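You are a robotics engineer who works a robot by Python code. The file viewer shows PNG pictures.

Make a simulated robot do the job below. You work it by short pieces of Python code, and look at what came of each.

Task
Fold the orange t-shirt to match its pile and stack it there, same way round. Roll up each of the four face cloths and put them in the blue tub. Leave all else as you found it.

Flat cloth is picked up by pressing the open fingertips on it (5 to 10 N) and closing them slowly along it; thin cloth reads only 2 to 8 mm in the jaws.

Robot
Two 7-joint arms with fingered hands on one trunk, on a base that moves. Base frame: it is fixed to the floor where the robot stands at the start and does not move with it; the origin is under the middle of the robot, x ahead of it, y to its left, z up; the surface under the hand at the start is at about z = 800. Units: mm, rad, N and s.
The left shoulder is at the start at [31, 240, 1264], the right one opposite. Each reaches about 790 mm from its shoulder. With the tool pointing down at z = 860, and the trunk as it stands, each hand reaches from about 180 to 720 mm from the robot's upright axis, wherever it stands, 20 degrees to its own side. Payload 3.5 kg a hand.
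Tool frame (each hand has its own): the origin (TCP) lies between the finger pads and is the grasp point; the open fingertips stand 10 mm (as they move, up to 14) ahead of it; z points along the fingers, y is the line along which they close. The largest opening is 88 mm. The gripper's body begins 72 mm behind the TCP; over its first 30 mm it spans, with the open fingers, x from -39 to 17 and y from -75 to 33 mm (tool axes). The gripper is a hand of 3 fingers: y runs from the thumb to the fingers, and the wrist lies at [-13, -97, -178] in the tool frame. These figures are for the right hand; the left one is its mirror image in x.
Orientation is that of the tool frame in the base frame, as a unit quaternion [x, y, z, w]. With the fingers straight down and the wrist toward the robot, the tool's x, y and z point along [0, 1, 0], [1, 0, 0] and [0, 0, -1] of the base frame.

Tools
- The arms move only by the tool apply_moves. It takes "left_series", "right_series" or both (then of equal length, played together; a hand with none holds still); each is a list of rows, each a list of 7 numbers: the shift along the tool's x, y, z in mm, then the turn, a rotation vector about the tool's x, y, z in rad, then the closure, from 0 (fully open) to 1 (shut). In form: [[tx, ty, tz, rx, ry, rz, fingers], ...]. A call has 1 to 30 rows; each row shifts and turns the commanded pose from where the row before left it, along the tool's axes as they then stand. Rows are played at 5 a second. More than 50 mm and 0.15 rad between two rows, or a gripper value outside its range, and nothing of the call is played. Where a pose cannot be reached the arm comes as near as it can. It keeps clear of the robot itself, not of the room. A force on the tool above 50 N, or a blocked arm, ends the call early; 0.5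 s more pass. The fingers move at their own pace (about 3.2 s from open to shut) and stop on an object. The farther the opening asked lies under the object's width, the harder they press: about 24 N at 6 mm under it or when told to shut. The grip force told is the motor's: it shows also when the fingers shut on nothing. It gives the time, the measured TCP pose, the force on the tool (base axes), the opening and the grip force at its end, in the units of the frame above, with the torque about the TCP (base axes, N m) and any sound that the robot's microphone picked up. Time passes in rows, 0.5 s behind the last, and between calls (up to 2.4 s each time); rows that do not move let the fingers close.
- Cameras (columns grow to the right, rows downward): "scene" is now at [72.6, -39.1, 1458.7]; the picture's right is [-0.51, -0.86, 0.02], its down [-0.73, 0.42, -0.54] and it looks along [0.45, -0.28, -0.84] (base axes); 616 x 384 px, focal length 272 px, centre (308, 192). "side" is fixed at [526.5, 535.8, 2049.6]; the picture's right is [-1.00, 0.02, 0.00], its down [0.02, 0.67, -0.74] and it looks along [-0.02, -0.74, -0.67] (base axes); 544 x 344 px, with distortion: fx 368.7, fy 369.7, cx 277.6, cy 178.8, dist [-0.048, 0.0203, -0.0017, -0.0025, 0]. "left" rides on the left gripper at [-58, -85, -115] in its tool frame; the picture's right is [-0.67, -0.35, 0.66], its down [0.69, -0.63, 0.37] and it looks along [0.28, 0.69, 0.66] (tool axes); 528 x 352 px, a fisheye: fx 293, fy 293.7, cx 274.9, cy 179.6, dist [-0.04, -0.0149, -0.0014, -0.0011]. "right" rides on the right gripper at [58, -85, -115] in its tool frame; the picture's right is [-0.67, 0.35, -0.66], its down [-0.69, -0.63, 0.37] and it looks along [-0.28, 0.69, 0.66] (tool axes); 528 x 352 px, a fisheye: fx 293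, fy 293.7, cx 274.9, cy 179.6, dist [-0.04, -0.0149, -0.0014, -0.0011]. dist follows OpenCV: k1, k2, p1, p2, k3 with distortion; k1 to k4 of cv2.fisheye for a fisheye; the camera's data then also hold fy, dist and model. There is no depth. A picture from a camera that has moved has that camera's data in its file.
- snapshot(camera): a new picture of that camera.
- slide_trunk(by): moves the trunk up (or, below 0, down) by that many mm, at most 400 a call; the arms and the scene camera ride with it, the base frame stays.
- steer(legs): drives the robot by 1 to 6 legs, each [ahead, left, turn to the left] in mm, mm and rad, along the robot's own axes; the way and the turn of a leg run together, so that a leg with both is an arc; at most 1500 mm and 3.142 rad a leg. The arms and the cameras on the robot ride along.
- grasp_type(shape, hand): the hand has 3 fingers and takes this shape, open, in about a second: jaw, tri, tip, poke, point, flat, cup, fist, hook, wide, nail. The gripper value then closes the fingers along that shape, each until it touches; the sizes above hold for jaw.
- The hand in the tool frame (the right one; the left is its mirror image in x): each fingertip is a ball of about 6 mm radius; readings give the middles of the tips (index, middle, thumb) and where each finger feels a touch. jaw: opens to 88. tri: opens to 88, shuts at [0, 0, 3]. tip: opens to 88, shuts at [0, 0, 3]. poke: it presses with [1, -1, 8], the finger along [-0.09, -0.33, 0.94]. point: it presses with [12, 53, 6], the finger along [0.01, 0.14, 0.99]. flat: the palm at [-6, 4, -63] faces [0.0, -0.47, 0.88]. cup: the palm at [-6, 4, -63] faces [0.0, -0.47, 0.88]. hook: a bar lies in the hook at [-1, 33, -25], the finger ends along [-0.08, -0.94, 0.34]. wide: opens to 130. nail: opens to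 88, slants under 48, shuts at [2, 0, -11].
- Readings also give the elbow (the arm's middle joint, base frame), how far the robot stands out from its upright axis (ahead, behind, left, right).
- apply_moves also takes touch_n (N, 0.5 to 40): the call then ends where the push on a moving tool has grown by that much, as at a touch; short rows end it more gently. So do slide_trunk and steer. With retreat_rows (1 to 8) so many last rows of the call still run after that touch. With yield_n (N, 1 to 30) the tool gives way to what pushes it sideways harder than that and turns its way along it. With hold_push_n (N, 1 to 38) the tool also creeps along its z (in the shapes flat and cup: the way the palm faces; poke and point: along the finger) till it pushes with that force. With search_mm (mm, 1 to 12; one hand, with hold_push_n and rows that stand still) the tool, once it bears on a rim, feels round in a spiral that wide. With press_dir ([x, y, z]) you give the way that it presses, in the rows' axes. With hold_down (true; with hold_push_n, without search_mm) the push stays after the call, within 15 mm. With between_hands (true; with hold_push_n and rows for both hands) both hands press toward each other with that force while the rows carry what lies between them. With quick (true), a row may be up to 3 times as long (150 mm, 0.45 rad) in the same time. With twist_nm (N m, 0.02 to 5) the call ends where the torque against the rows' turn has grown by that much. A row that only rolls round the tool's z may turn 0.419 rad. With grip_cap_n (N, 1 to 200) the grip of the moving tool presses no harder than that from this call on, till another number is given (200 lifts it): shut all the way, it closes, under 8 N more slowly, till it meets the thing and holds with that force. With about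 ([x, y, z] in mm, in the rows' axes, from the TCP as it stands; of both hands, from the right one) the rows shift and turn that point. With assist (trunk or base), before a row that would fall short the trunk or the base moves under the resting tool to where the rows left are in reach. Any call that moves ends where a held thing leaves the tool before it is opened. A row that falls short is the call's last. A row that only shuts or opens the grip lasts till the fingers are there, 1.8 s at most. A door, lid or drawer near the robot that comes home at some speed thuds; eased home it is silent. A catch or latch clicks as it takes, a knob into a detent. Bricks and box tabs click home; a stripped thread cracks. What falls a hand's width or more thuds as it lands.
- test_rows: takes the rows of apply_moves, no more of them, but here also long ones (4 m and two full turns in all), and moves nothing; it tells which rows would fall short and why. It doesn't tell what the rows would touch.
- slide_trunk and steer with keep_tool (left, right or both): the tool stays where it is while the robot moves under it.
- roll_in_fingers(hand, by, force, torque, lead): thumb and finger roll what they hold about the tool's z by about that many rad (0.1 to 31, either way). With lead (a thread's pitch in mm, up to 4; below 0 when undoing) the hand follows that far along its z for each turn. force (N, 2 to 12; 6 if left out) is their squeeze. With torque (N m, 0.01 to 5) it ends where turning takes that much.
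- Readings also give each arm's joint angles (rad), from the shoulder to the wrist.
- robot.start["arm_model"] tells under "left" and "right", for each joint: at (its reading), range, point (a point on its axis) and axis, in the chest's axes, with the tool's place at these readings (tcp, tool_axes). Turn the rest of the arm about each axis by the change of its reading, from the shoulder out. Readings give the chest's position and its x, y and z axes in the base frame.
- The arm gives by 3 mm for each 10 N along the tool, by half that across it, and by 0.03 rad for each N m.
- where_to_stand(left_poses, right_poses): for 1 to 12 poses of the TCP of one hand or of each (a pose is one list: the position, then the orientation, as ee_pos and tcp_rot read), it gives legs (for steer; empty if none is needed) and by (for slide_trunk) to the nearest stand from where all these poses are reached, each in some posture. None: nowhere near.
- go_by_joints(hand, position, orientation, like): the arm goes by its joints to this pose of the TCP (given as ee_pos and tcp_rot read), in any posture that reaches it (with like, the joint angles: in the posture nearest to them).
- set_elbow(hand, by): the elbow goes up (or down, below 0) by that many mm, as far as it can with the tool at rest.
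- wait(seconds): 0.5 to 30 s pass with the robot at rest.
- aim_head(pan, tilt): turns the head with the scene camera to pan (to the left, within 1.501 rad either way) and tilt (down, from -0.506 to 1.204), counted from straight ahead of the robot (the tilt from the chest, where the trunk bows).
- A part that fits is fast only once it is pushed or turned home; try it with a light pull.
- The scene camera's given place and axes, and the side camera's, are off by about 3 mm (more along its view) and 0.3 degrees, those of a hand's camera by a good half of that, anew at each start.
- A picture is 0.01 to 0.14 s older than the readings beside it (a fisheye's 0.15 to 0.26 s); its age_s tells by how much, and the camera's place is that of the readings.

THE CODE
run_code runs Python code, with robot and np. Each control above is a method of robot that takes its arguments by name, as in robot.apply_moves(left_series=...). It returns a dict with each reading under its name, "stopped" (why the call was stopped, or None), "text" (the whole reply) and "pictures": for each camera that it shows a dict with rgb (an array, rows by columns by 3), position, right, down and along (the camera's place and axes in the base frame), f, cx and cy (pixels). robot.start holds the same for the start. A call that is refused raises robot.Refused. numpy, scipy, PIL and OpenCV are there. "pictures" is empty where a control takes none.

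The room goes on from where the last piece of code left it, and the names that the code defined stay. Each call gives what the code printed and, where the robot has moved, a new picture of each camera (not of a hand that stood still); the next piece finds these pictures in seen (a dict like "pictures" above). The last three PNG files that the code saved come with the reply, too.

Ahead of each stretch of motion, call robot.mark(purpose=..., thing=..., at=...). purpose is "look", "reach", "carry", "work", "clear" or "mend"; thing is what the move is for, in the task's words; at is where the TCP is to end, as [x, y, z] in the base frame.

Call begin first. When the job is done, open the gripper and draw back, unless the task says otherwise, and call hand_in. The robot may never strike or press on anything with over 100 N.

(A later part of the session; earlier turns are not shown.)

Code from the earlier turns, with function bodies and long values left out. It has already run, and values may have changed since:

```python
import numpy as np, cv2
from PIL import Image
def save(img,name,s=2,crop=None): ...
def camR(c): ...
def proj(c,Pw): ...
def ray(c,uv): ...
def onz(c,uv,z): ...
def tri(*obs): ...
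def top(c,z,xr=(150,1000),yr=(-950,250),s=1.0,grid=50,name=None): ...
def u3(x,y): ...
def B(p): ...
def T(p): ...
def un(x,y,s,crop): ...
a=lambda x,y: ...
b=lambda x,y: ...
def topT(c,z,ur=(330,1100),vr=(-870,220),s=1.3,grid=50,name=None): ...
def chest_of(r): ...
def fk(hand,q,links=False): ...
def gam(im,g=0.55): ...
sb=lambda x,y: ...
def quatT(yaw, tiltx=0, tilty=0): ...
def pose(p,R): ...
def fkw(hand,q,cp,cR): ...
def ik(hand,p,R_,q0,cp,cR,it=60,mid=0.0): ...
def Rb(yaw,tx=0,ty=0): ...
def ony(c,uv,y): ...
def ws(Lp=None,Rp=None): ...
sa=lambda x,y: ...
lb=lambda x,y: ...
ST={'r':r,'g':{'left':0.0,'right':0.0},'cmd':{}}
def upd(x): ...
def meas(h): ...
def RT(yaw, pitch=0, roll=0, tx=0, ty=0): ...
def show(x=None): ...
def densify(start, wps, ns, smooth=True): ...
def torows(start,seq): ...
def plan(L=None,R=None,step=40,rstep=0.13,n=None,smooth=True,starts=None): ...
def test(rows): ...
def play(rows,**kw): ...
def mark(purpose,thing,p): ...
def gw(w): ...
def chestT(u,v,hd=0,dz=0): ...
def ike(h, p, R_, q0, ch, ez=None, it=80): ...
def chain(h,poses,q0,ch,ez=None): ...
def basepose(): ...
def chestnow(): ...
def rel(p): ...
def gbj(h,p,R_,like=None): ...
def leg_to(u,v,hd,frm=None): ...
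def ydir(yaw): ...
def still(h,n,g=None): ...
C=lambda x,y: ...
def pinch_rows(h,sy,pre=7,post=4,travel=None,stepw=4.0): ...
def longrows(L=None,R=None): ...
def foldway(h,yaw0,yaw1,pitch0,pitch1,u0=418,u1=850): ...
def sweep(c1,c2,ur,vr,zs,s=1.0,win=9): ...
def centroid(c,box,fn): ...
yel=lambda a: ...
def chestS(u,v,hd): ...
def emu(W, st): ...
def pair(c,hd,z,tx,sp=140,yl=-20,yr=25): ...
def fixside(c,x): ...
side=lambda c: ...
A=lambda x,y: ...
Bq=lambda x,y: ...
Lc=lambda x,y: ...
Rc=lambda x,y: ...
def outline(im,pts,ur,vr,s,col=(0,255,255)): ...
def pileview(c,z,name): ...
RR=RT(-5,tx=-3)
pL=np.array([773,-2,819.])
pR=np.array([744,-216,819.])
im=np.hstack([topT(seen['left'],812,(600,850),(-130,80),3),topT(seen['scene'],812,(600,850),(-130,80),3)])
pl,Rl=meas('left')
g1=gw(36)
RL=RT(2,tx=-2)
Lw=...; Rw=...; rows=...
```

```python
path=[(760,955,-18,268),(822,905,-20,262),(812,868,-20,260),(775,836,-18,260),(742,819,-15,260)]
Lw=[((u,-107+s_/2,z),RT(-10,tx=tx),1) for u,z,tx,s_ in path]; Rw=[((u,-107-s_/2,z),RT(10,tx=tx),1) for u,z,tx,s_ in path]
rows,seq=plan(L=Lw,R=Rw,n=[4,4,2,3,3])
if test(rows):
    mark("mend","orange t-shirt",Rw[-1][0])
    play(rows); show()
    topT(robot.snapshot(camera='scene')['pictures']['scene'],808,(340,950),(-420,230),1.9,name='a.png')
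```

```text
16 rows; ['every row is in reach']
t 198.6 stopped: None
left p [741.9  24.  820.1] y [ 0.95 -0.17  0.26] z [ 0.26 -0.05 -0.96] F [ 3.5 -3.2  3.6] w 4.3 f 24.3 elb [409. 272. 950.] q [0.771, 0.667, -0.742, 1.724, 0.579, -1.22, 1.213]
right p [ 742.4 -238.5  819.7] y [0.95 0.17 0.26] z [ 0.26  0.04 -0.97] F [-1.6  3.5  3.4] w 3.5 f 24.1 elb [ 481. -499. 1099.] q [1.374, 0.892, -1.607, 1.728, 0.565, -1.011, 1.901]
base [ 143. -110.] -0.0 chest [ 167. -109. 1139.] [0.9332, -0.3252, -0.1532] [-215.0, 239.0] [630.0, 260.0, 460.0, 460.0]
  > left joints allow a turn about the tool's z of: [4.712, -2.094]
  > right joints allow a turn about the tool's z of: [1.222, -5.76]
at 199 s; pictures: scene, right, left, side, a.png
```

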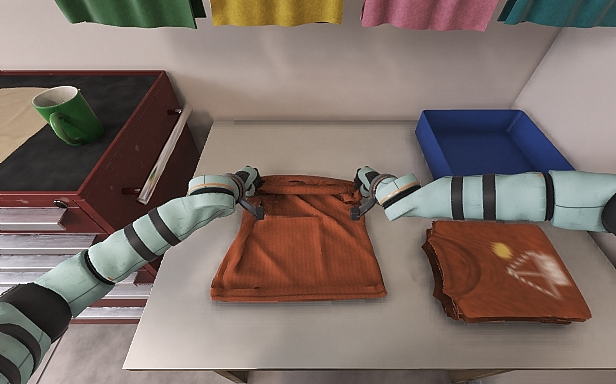

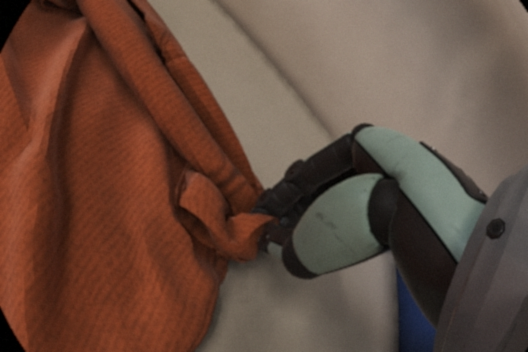

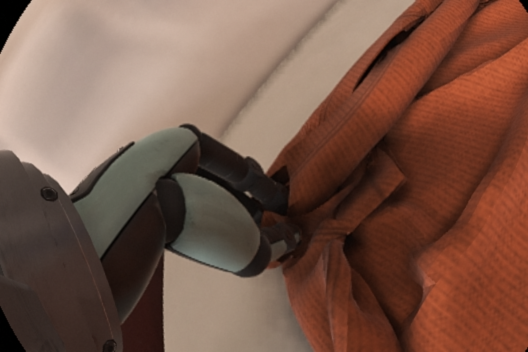

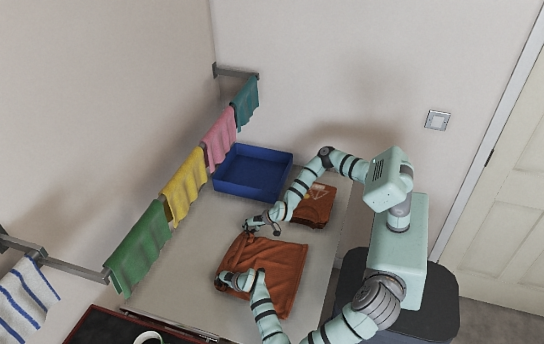

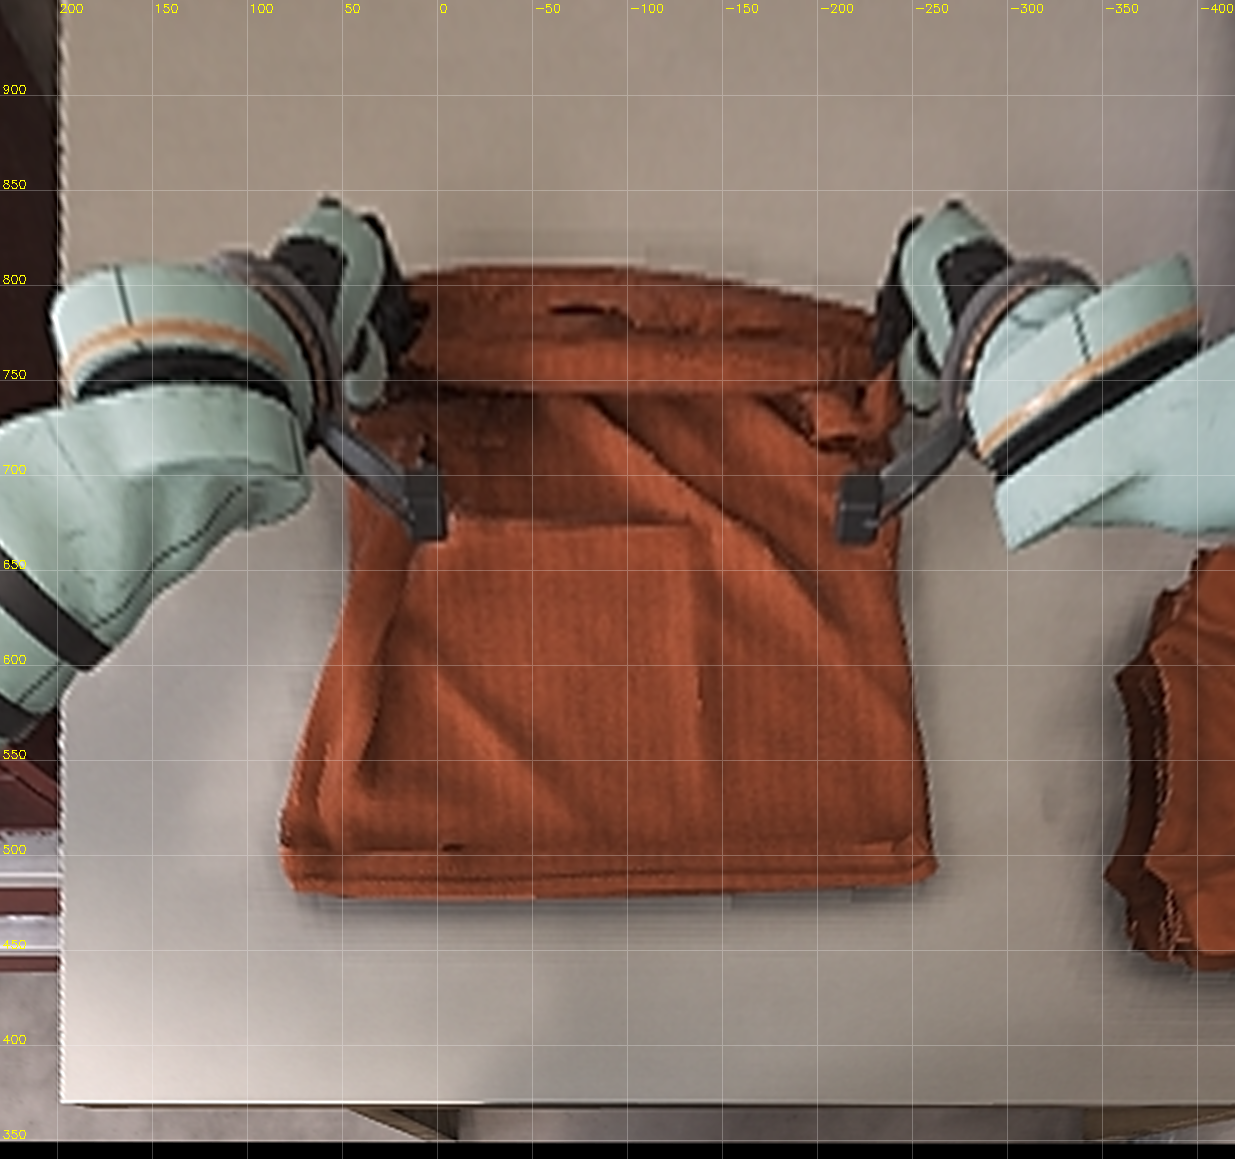

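```python
save(gam(seen['left']['rgb'],.6),'a.png',4,(220,0,528,300))
save(gam(seen['right']['rgb'],.6),'b.png',4,(40,0,330,290))
save(gam(seen['scene']['rgb'],.6),'c.png',9,(235,160,385,235))
```

```text
at 199 s; pictures: a.png, b.png, c.png
```

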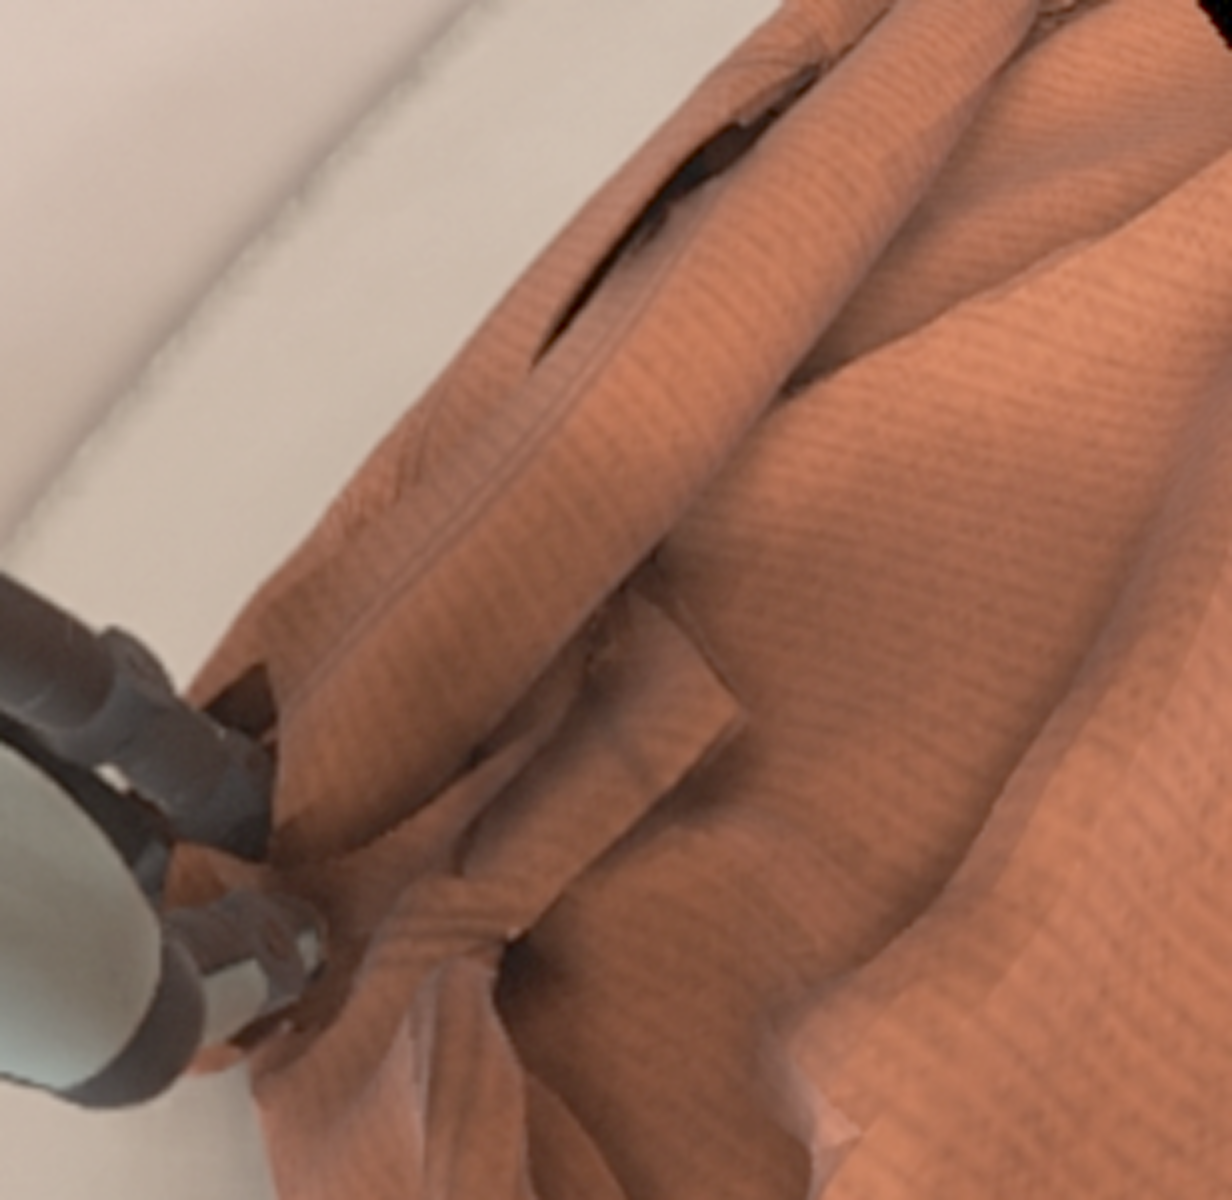

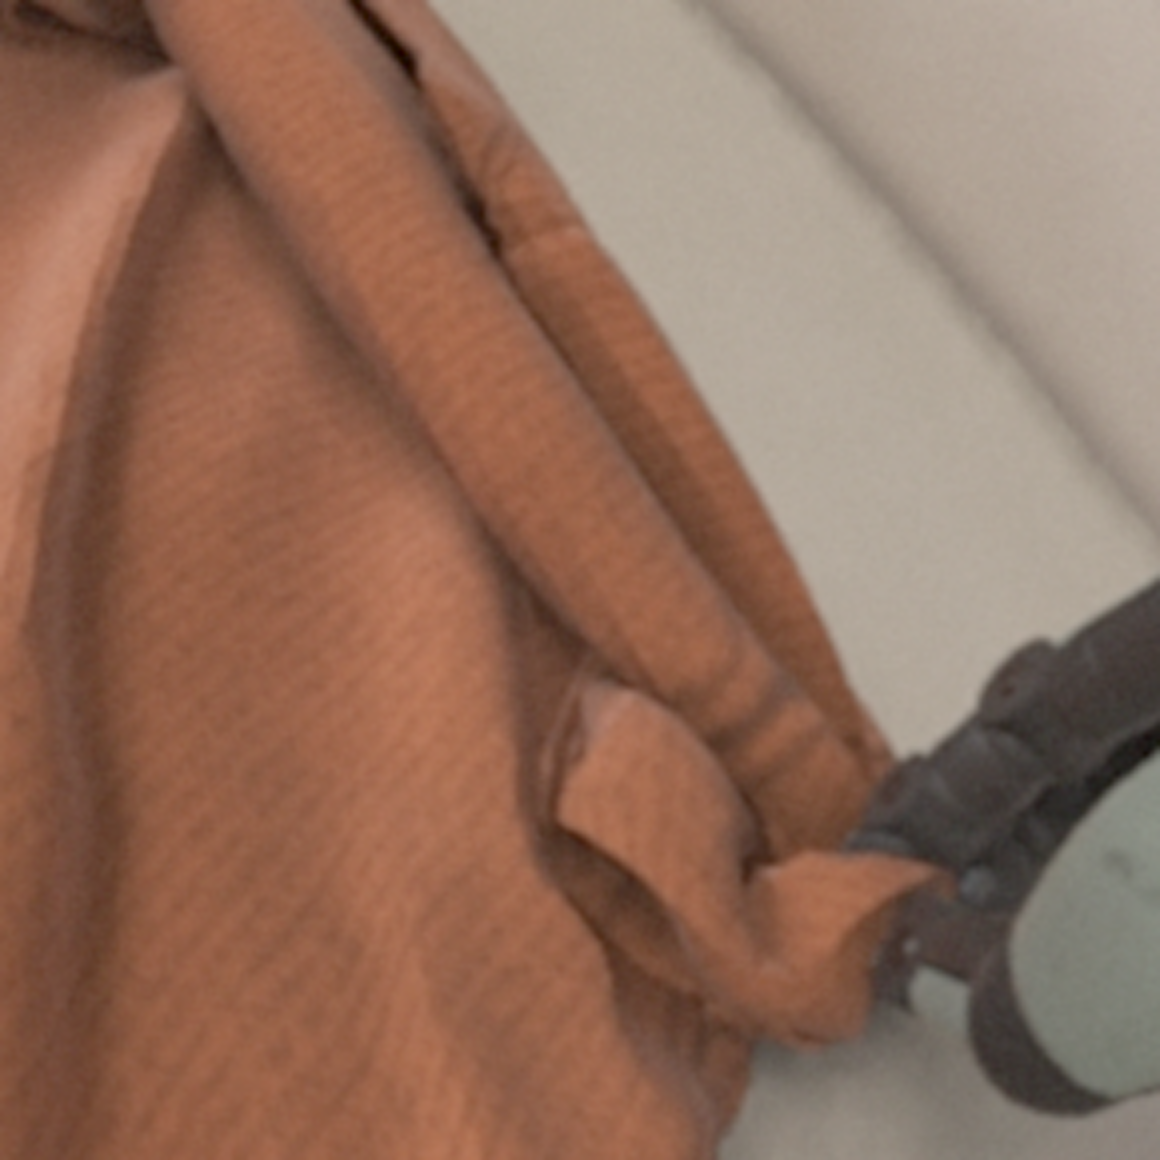

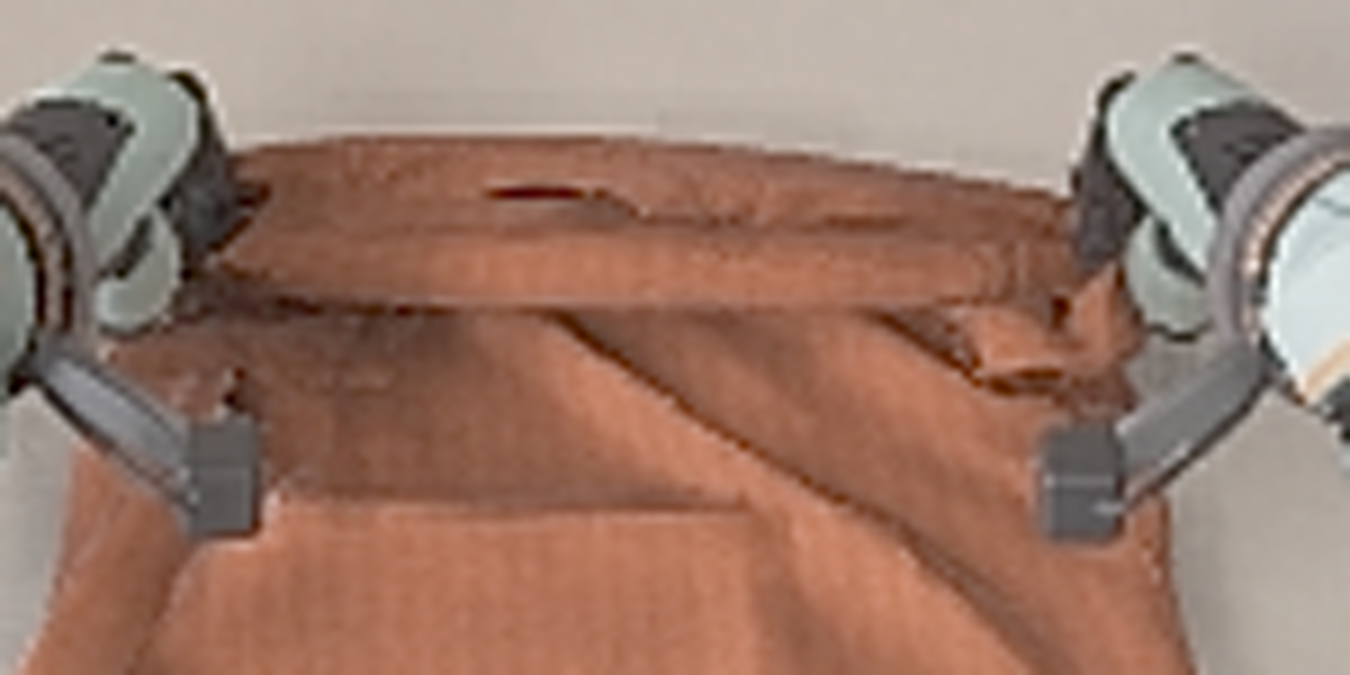

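```python
Lw=[((775,20,858),RT(-10,tx=-20),1),((840,8,862),RT(-12,tx=-24),1),((892,0,842),RT(-14,tx=-27),1),((880,0,821),RT(-14,tx=-24),1)]
Rw=[((765,-243,858),RT(10,tx=-18),1),((815,-256,862),RT(6,tx=-20),1),((858,-263,842),RT(2,tx=-22),1),((846,-263,821),RT(2,tx=-20),1)]
rows,seq=plan(L=Lw,R=Rw,n=[4,4,4,3])
if test(rows):
    mark("mend","orange t-shirt",Rw[-1][0])
    play(rows); show()
    topT(robot.snapshot(camera='scene')['pictures']['scene'],808,(340,950),(-420,230),1.9,name='a.png')
```

```text
15 rows; ['every row is in reach']
t 202.4 stopped: None
left p [8.816e+02 3.000e-01 8.189e+02] y [ 0.89 -0.22  0.4 ] z [ 0.39 -0.1  -0.92] F [ 0.4 -3.1  1.2] w 4.3 f 23.5 elb [477. 190. 990.] q [1.082, 0.461, -0.836, 0.984, 0.483, -0.606, 0.902]
right p [ 846.7 -263.3  820. ] y [0.94 0.02 0.34] z [ 0.34  0.01 -0.94] F [-1.5  3.2  1.6] w 3.5 f 23.7 elb [ 500. -453. 1083.] q [1.389, 0.723, -1.578, 1.262, 0.543, -0.829, 1.84]
base [ 143. -110.] -0.0 chest [ 168. -110. 1139.] [0.933, -0.3251, -0.1544] [-215.0, 239.0] [770.0, 260.0, 380.0, 420.0]
  > left joints allow a turn about the tool's z of: [0.175, -1.222]
  > right joints allow a turn about the tool's z of: [1.396, -1.396]
at 202 s; pictures: scene, right, left, side, a.png
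```

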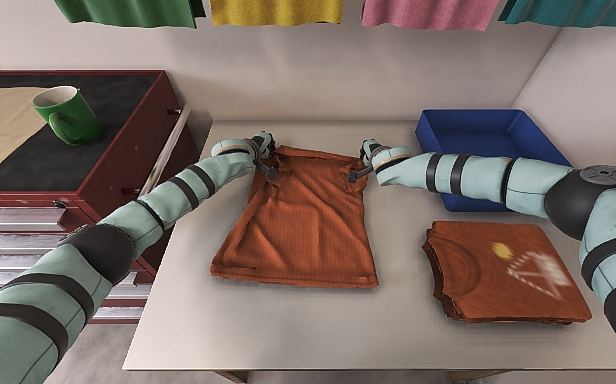

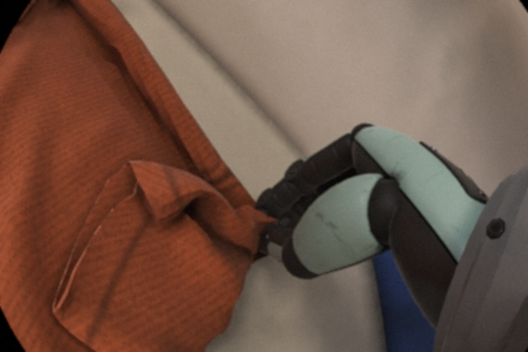

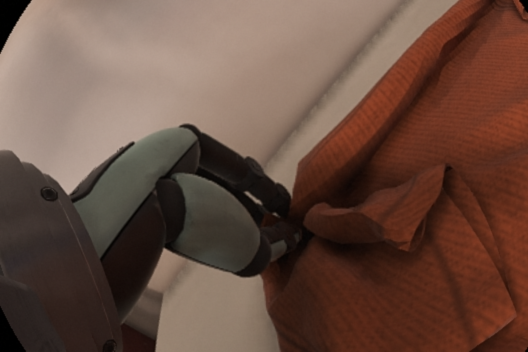

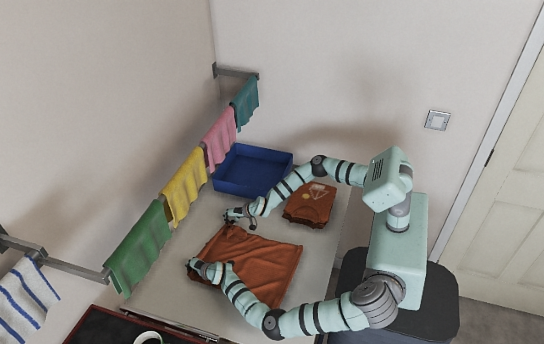

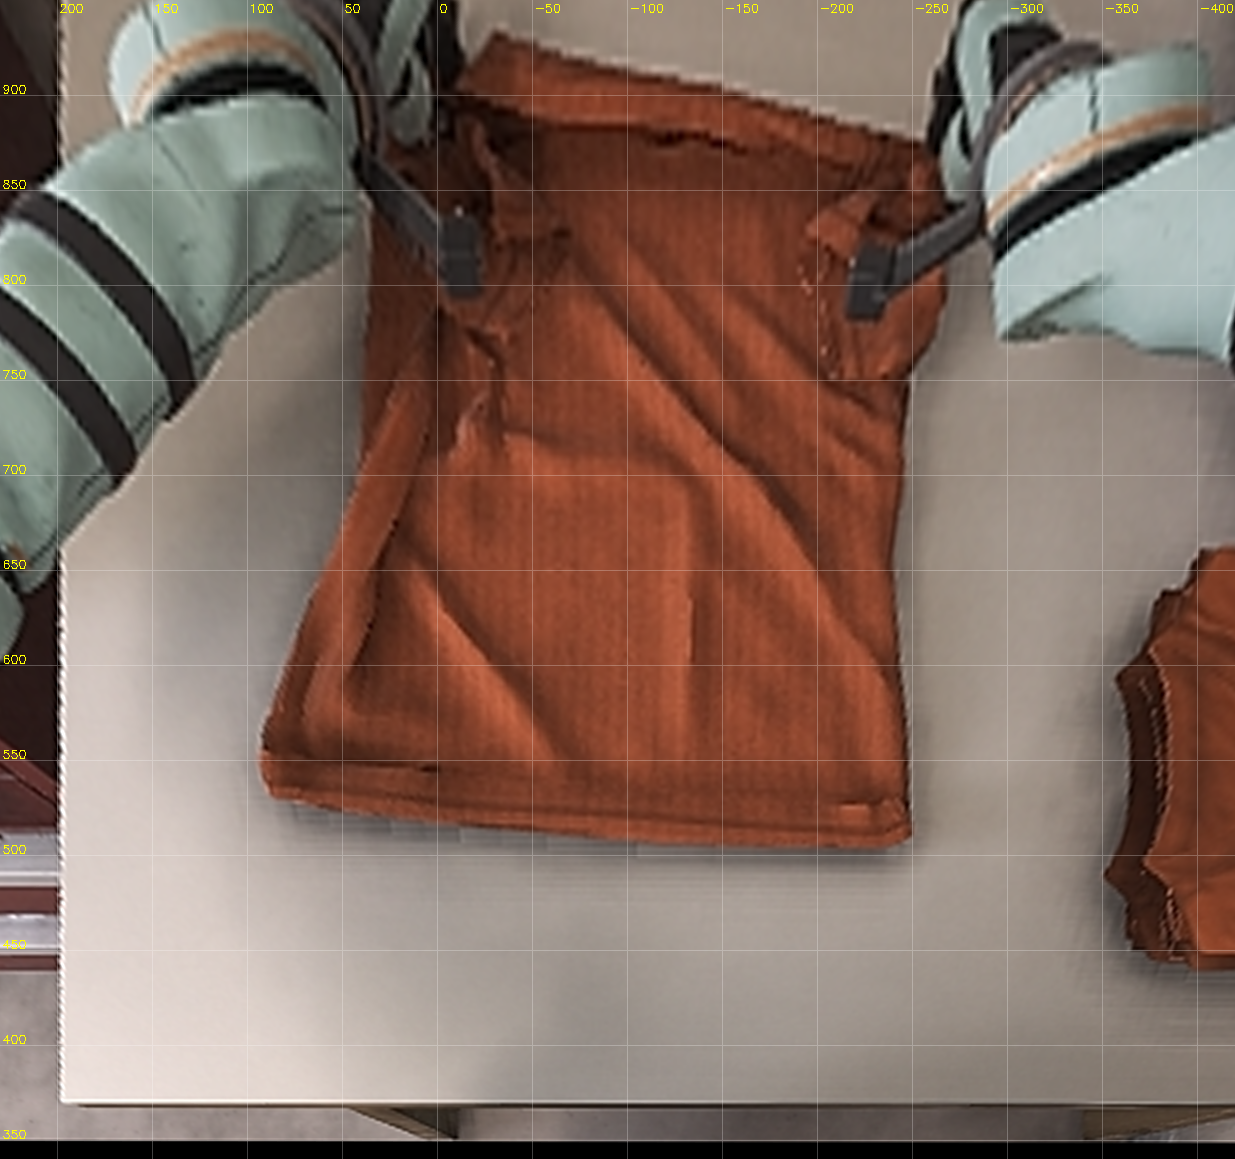

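```python
save(gam(seen['left']['rgb'],.6),'a.png',4,(220,0,528,352))
save(gam(seen['right']['rgb'],.6),'b.png',4,(20,0,330,352))
im=np.vstack([cv2.resize(gam(seen['scene']['rgb'],.6)[135:215,245:385],None,fx=8,fy=8,interpolation=cv2.INTER_CUBIC),cv2.resize(gam(seen['side']['rgb'],.6)[205:285,180:320],None,fx=8,fy=8,interpolation=cv2.INTER_CUBIC)]); Image.fromarray(im).save('c.png')
```

```text
at 202 s; pictures: a.png, b.png, c.png
```

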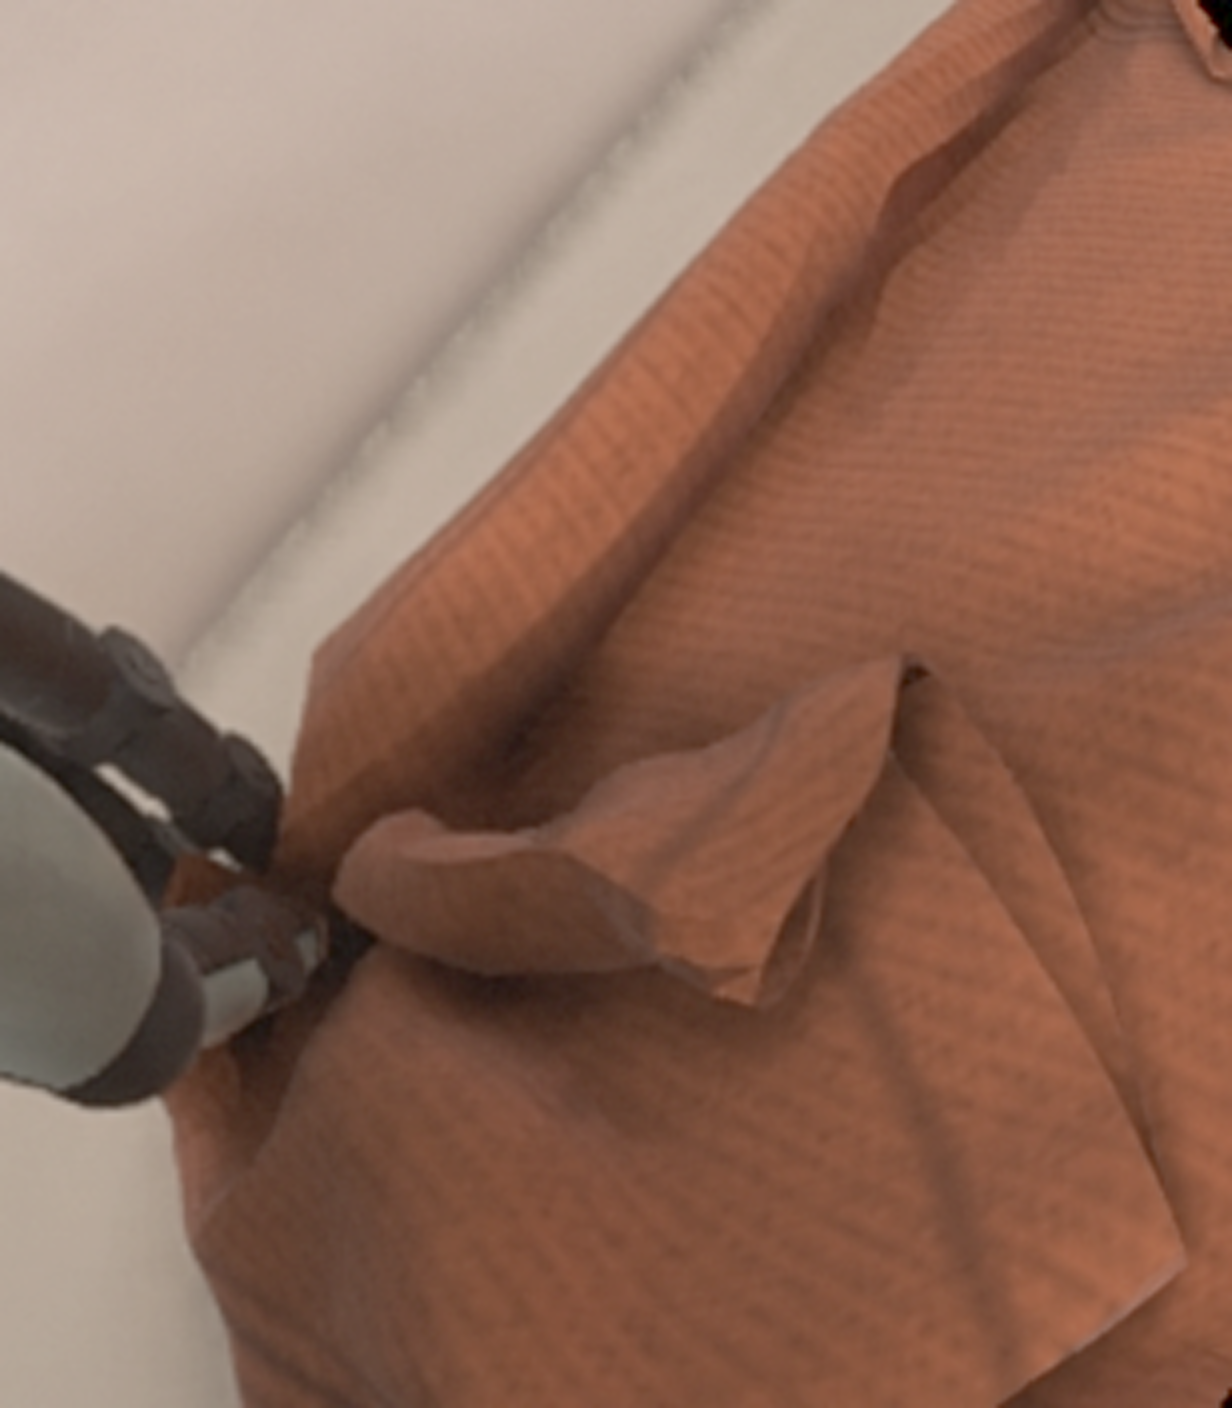

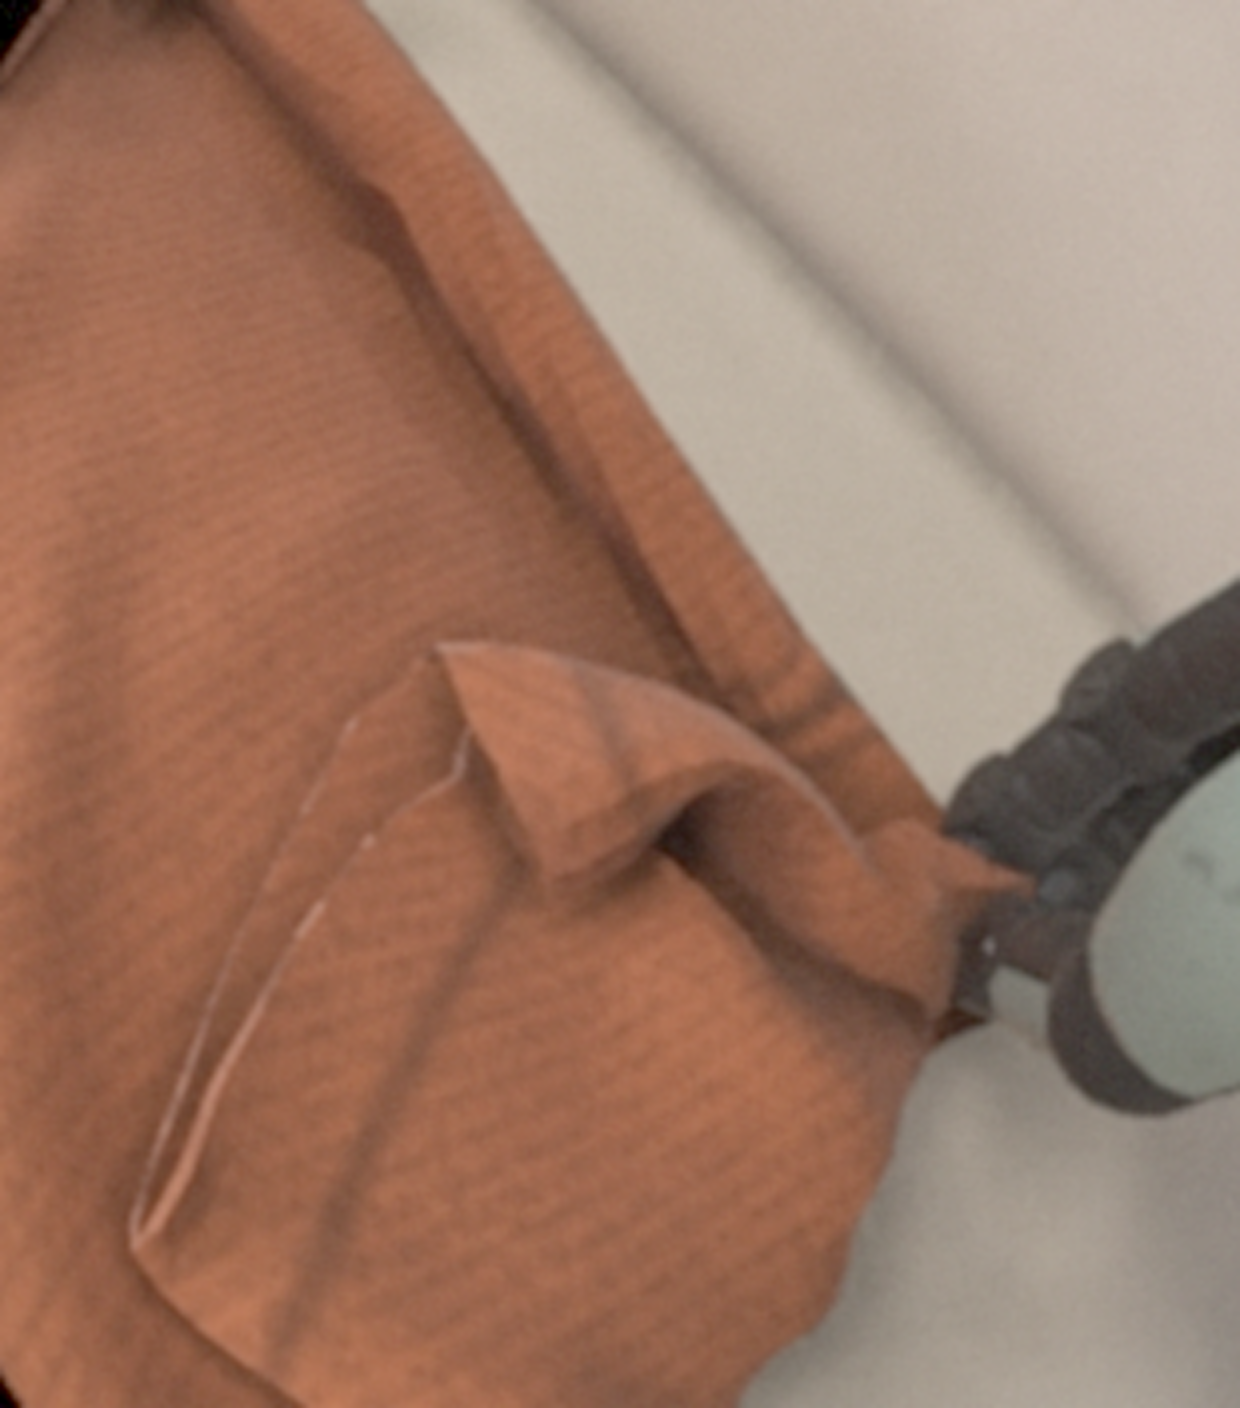

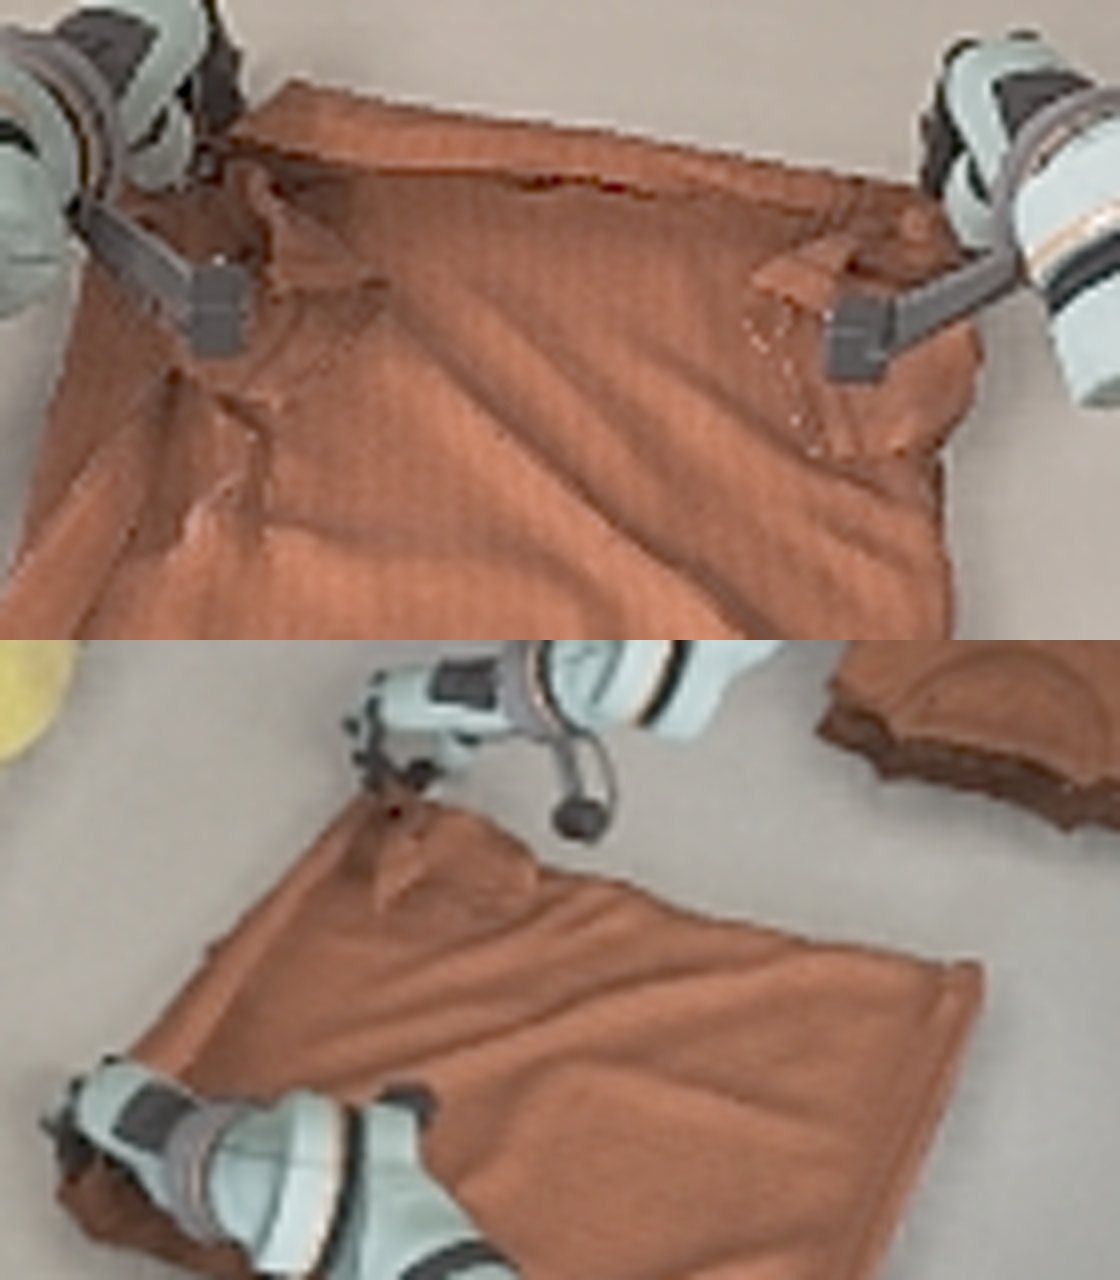

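```python
pl,Rl=meas('left'); pr,Rr=meas('right'); g1=gw(34)
Lw=[(pl+[-28,-5,2],RT(-14,tx=-18),1),(pl+[-28,-5,2],None,g1),(pl+[-34,0,70],RT(-25,tx=-14),g1),((815,10,925),RT(-45,tx=-8),g1)]
Rw=[(pr+[-28,5,1],RT(2,tx=-16),1),(pr+[-28,5,1],None,g1),(pr+[-30,0,70],RT(20,tx=-12),g1),((800,-250,925),RT(45,tx=-8),g1)]
rows,seq=plan(L=Lw,R=Rw,n=[3,6,4,4])
if test(rows):
    mark("mend","orange t-shirt",Rw[-1][0])
    play(rows); show()
    topT(robot.snapshot(camera='scene')['pictures']['scene'],810,(440,1000),(-370,180),2.1,name='a.png')
```

```text
17 rows; ['every row is in reach']
t 207.4 stopped: None
left p [814.7  10.3 925.3] y [ 0.7  -0.7   0.14] z [ 0.1  -0.1  -0.99] F [ 0.9 -1.5 -0.9] w 33.6 f 0.1 elb [ 489.  254. 1069.] q [1.251, 0.752, -0.857, 1.239, 1.648, -1.054, 0.101]
right p [ 799.7 -250.5  923.8] y [0.7  0.7  0.14] z [ 0.1   0.1  -0.99] F [-1.3 -1.  -0.8] w 34.2 f 0.0 elb [ 488. -492. 1176.] q [1.653, 0.955, -1.658, 1.33, 2.114, -0.545, -0.119]
base [ 143. -110.] -0.0 chest [ 169. -110. 1138.] [0.9328, -0.3251, -0.1558] [-215.0, 239.0] [710.0, 260.0, 440.0, 460.0]
  > left joints allow a turn about the tool's z of: [0.698, -2.269]
  > right joints allow a turn about the tool's z of: [0.175, -0.873]
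at 208 s; pictures: scene, right, left, side, a.png
```

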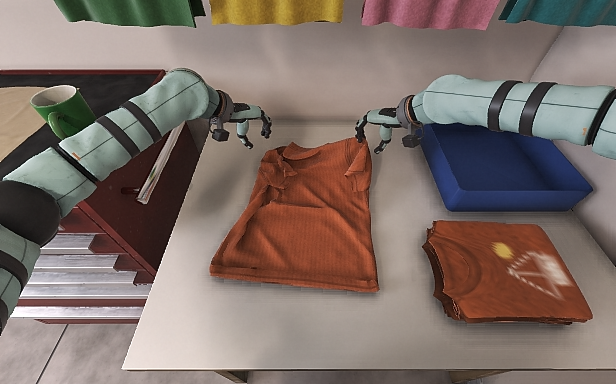

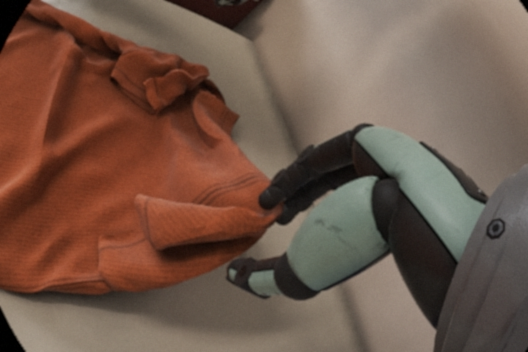

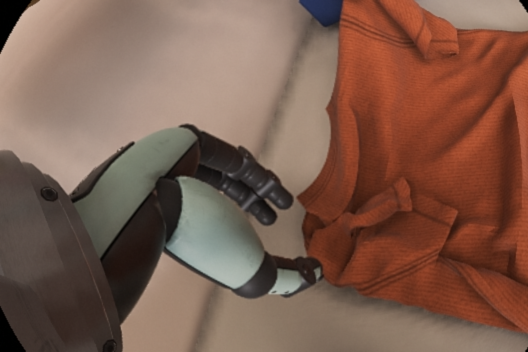

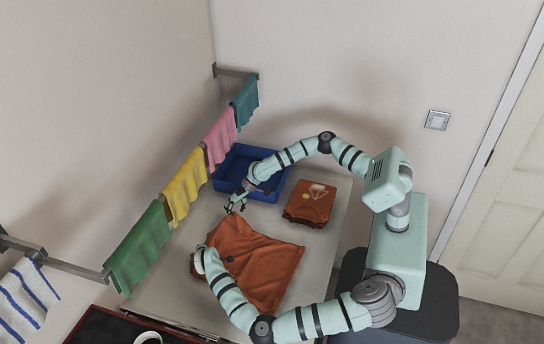

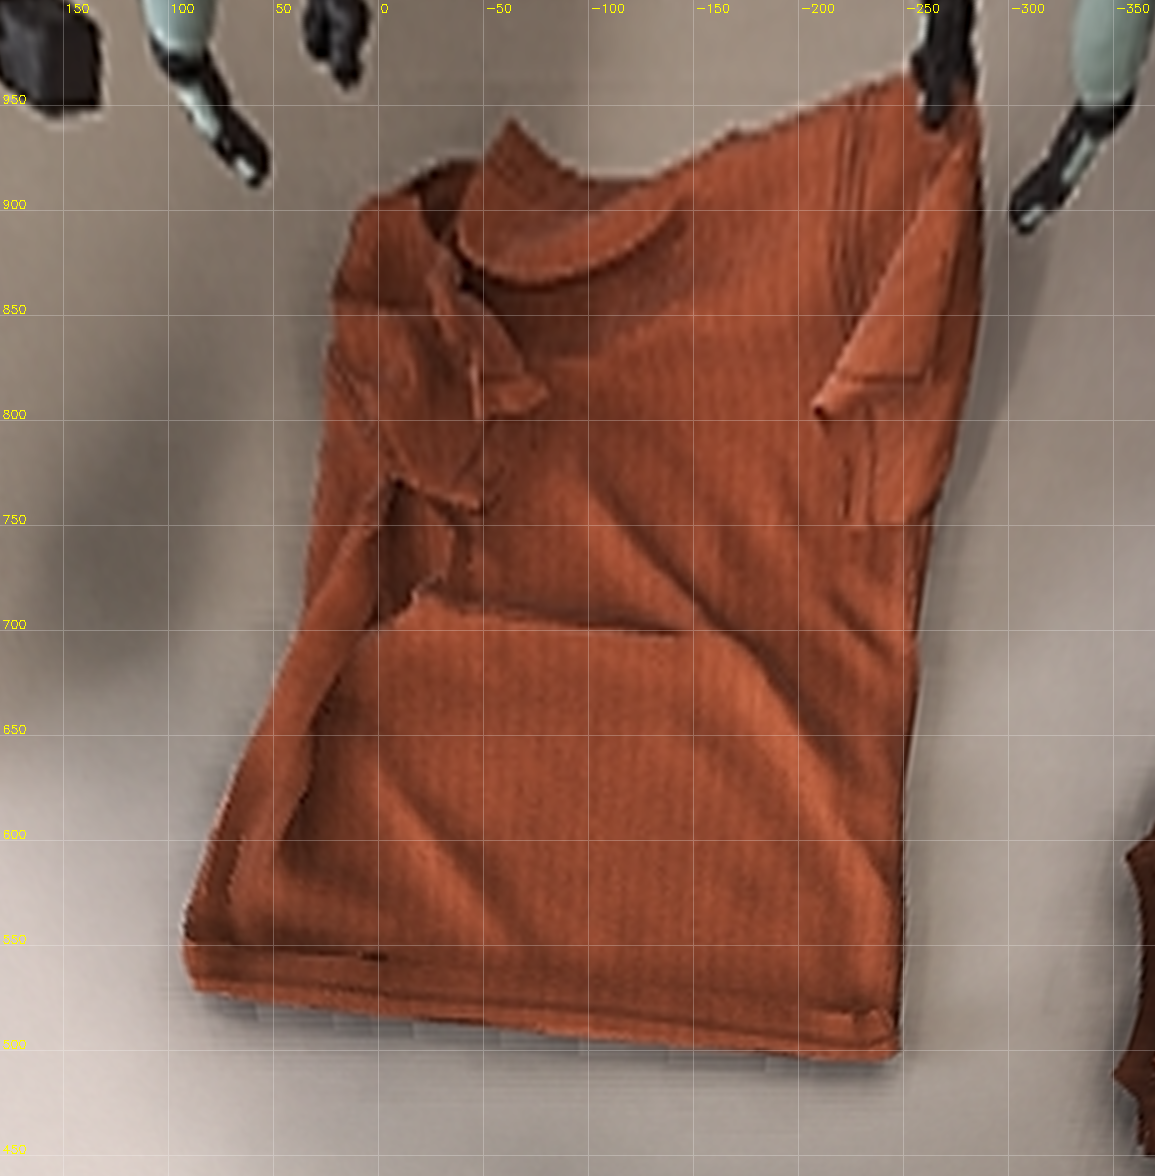

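```python
save(gam(seen['right']['rgb'],.6),'a.png',7,(180,130,340,290))
save(gam(seen['scene']['rgb'],.6),'b.png',12,(325,100,410,185))
save(gam(seen['left']['rgb'],.6),'c.png',4,(270,0,528,340))
print(ST['r']['right_fingertips'])
```

```text
[[4.6, 23.6, 3.2], [-9.2, 23.5, 3.6], [-0.6, -22.6, 3.7]]
at 208 s; pictures: a.png, b.png, c.png
```

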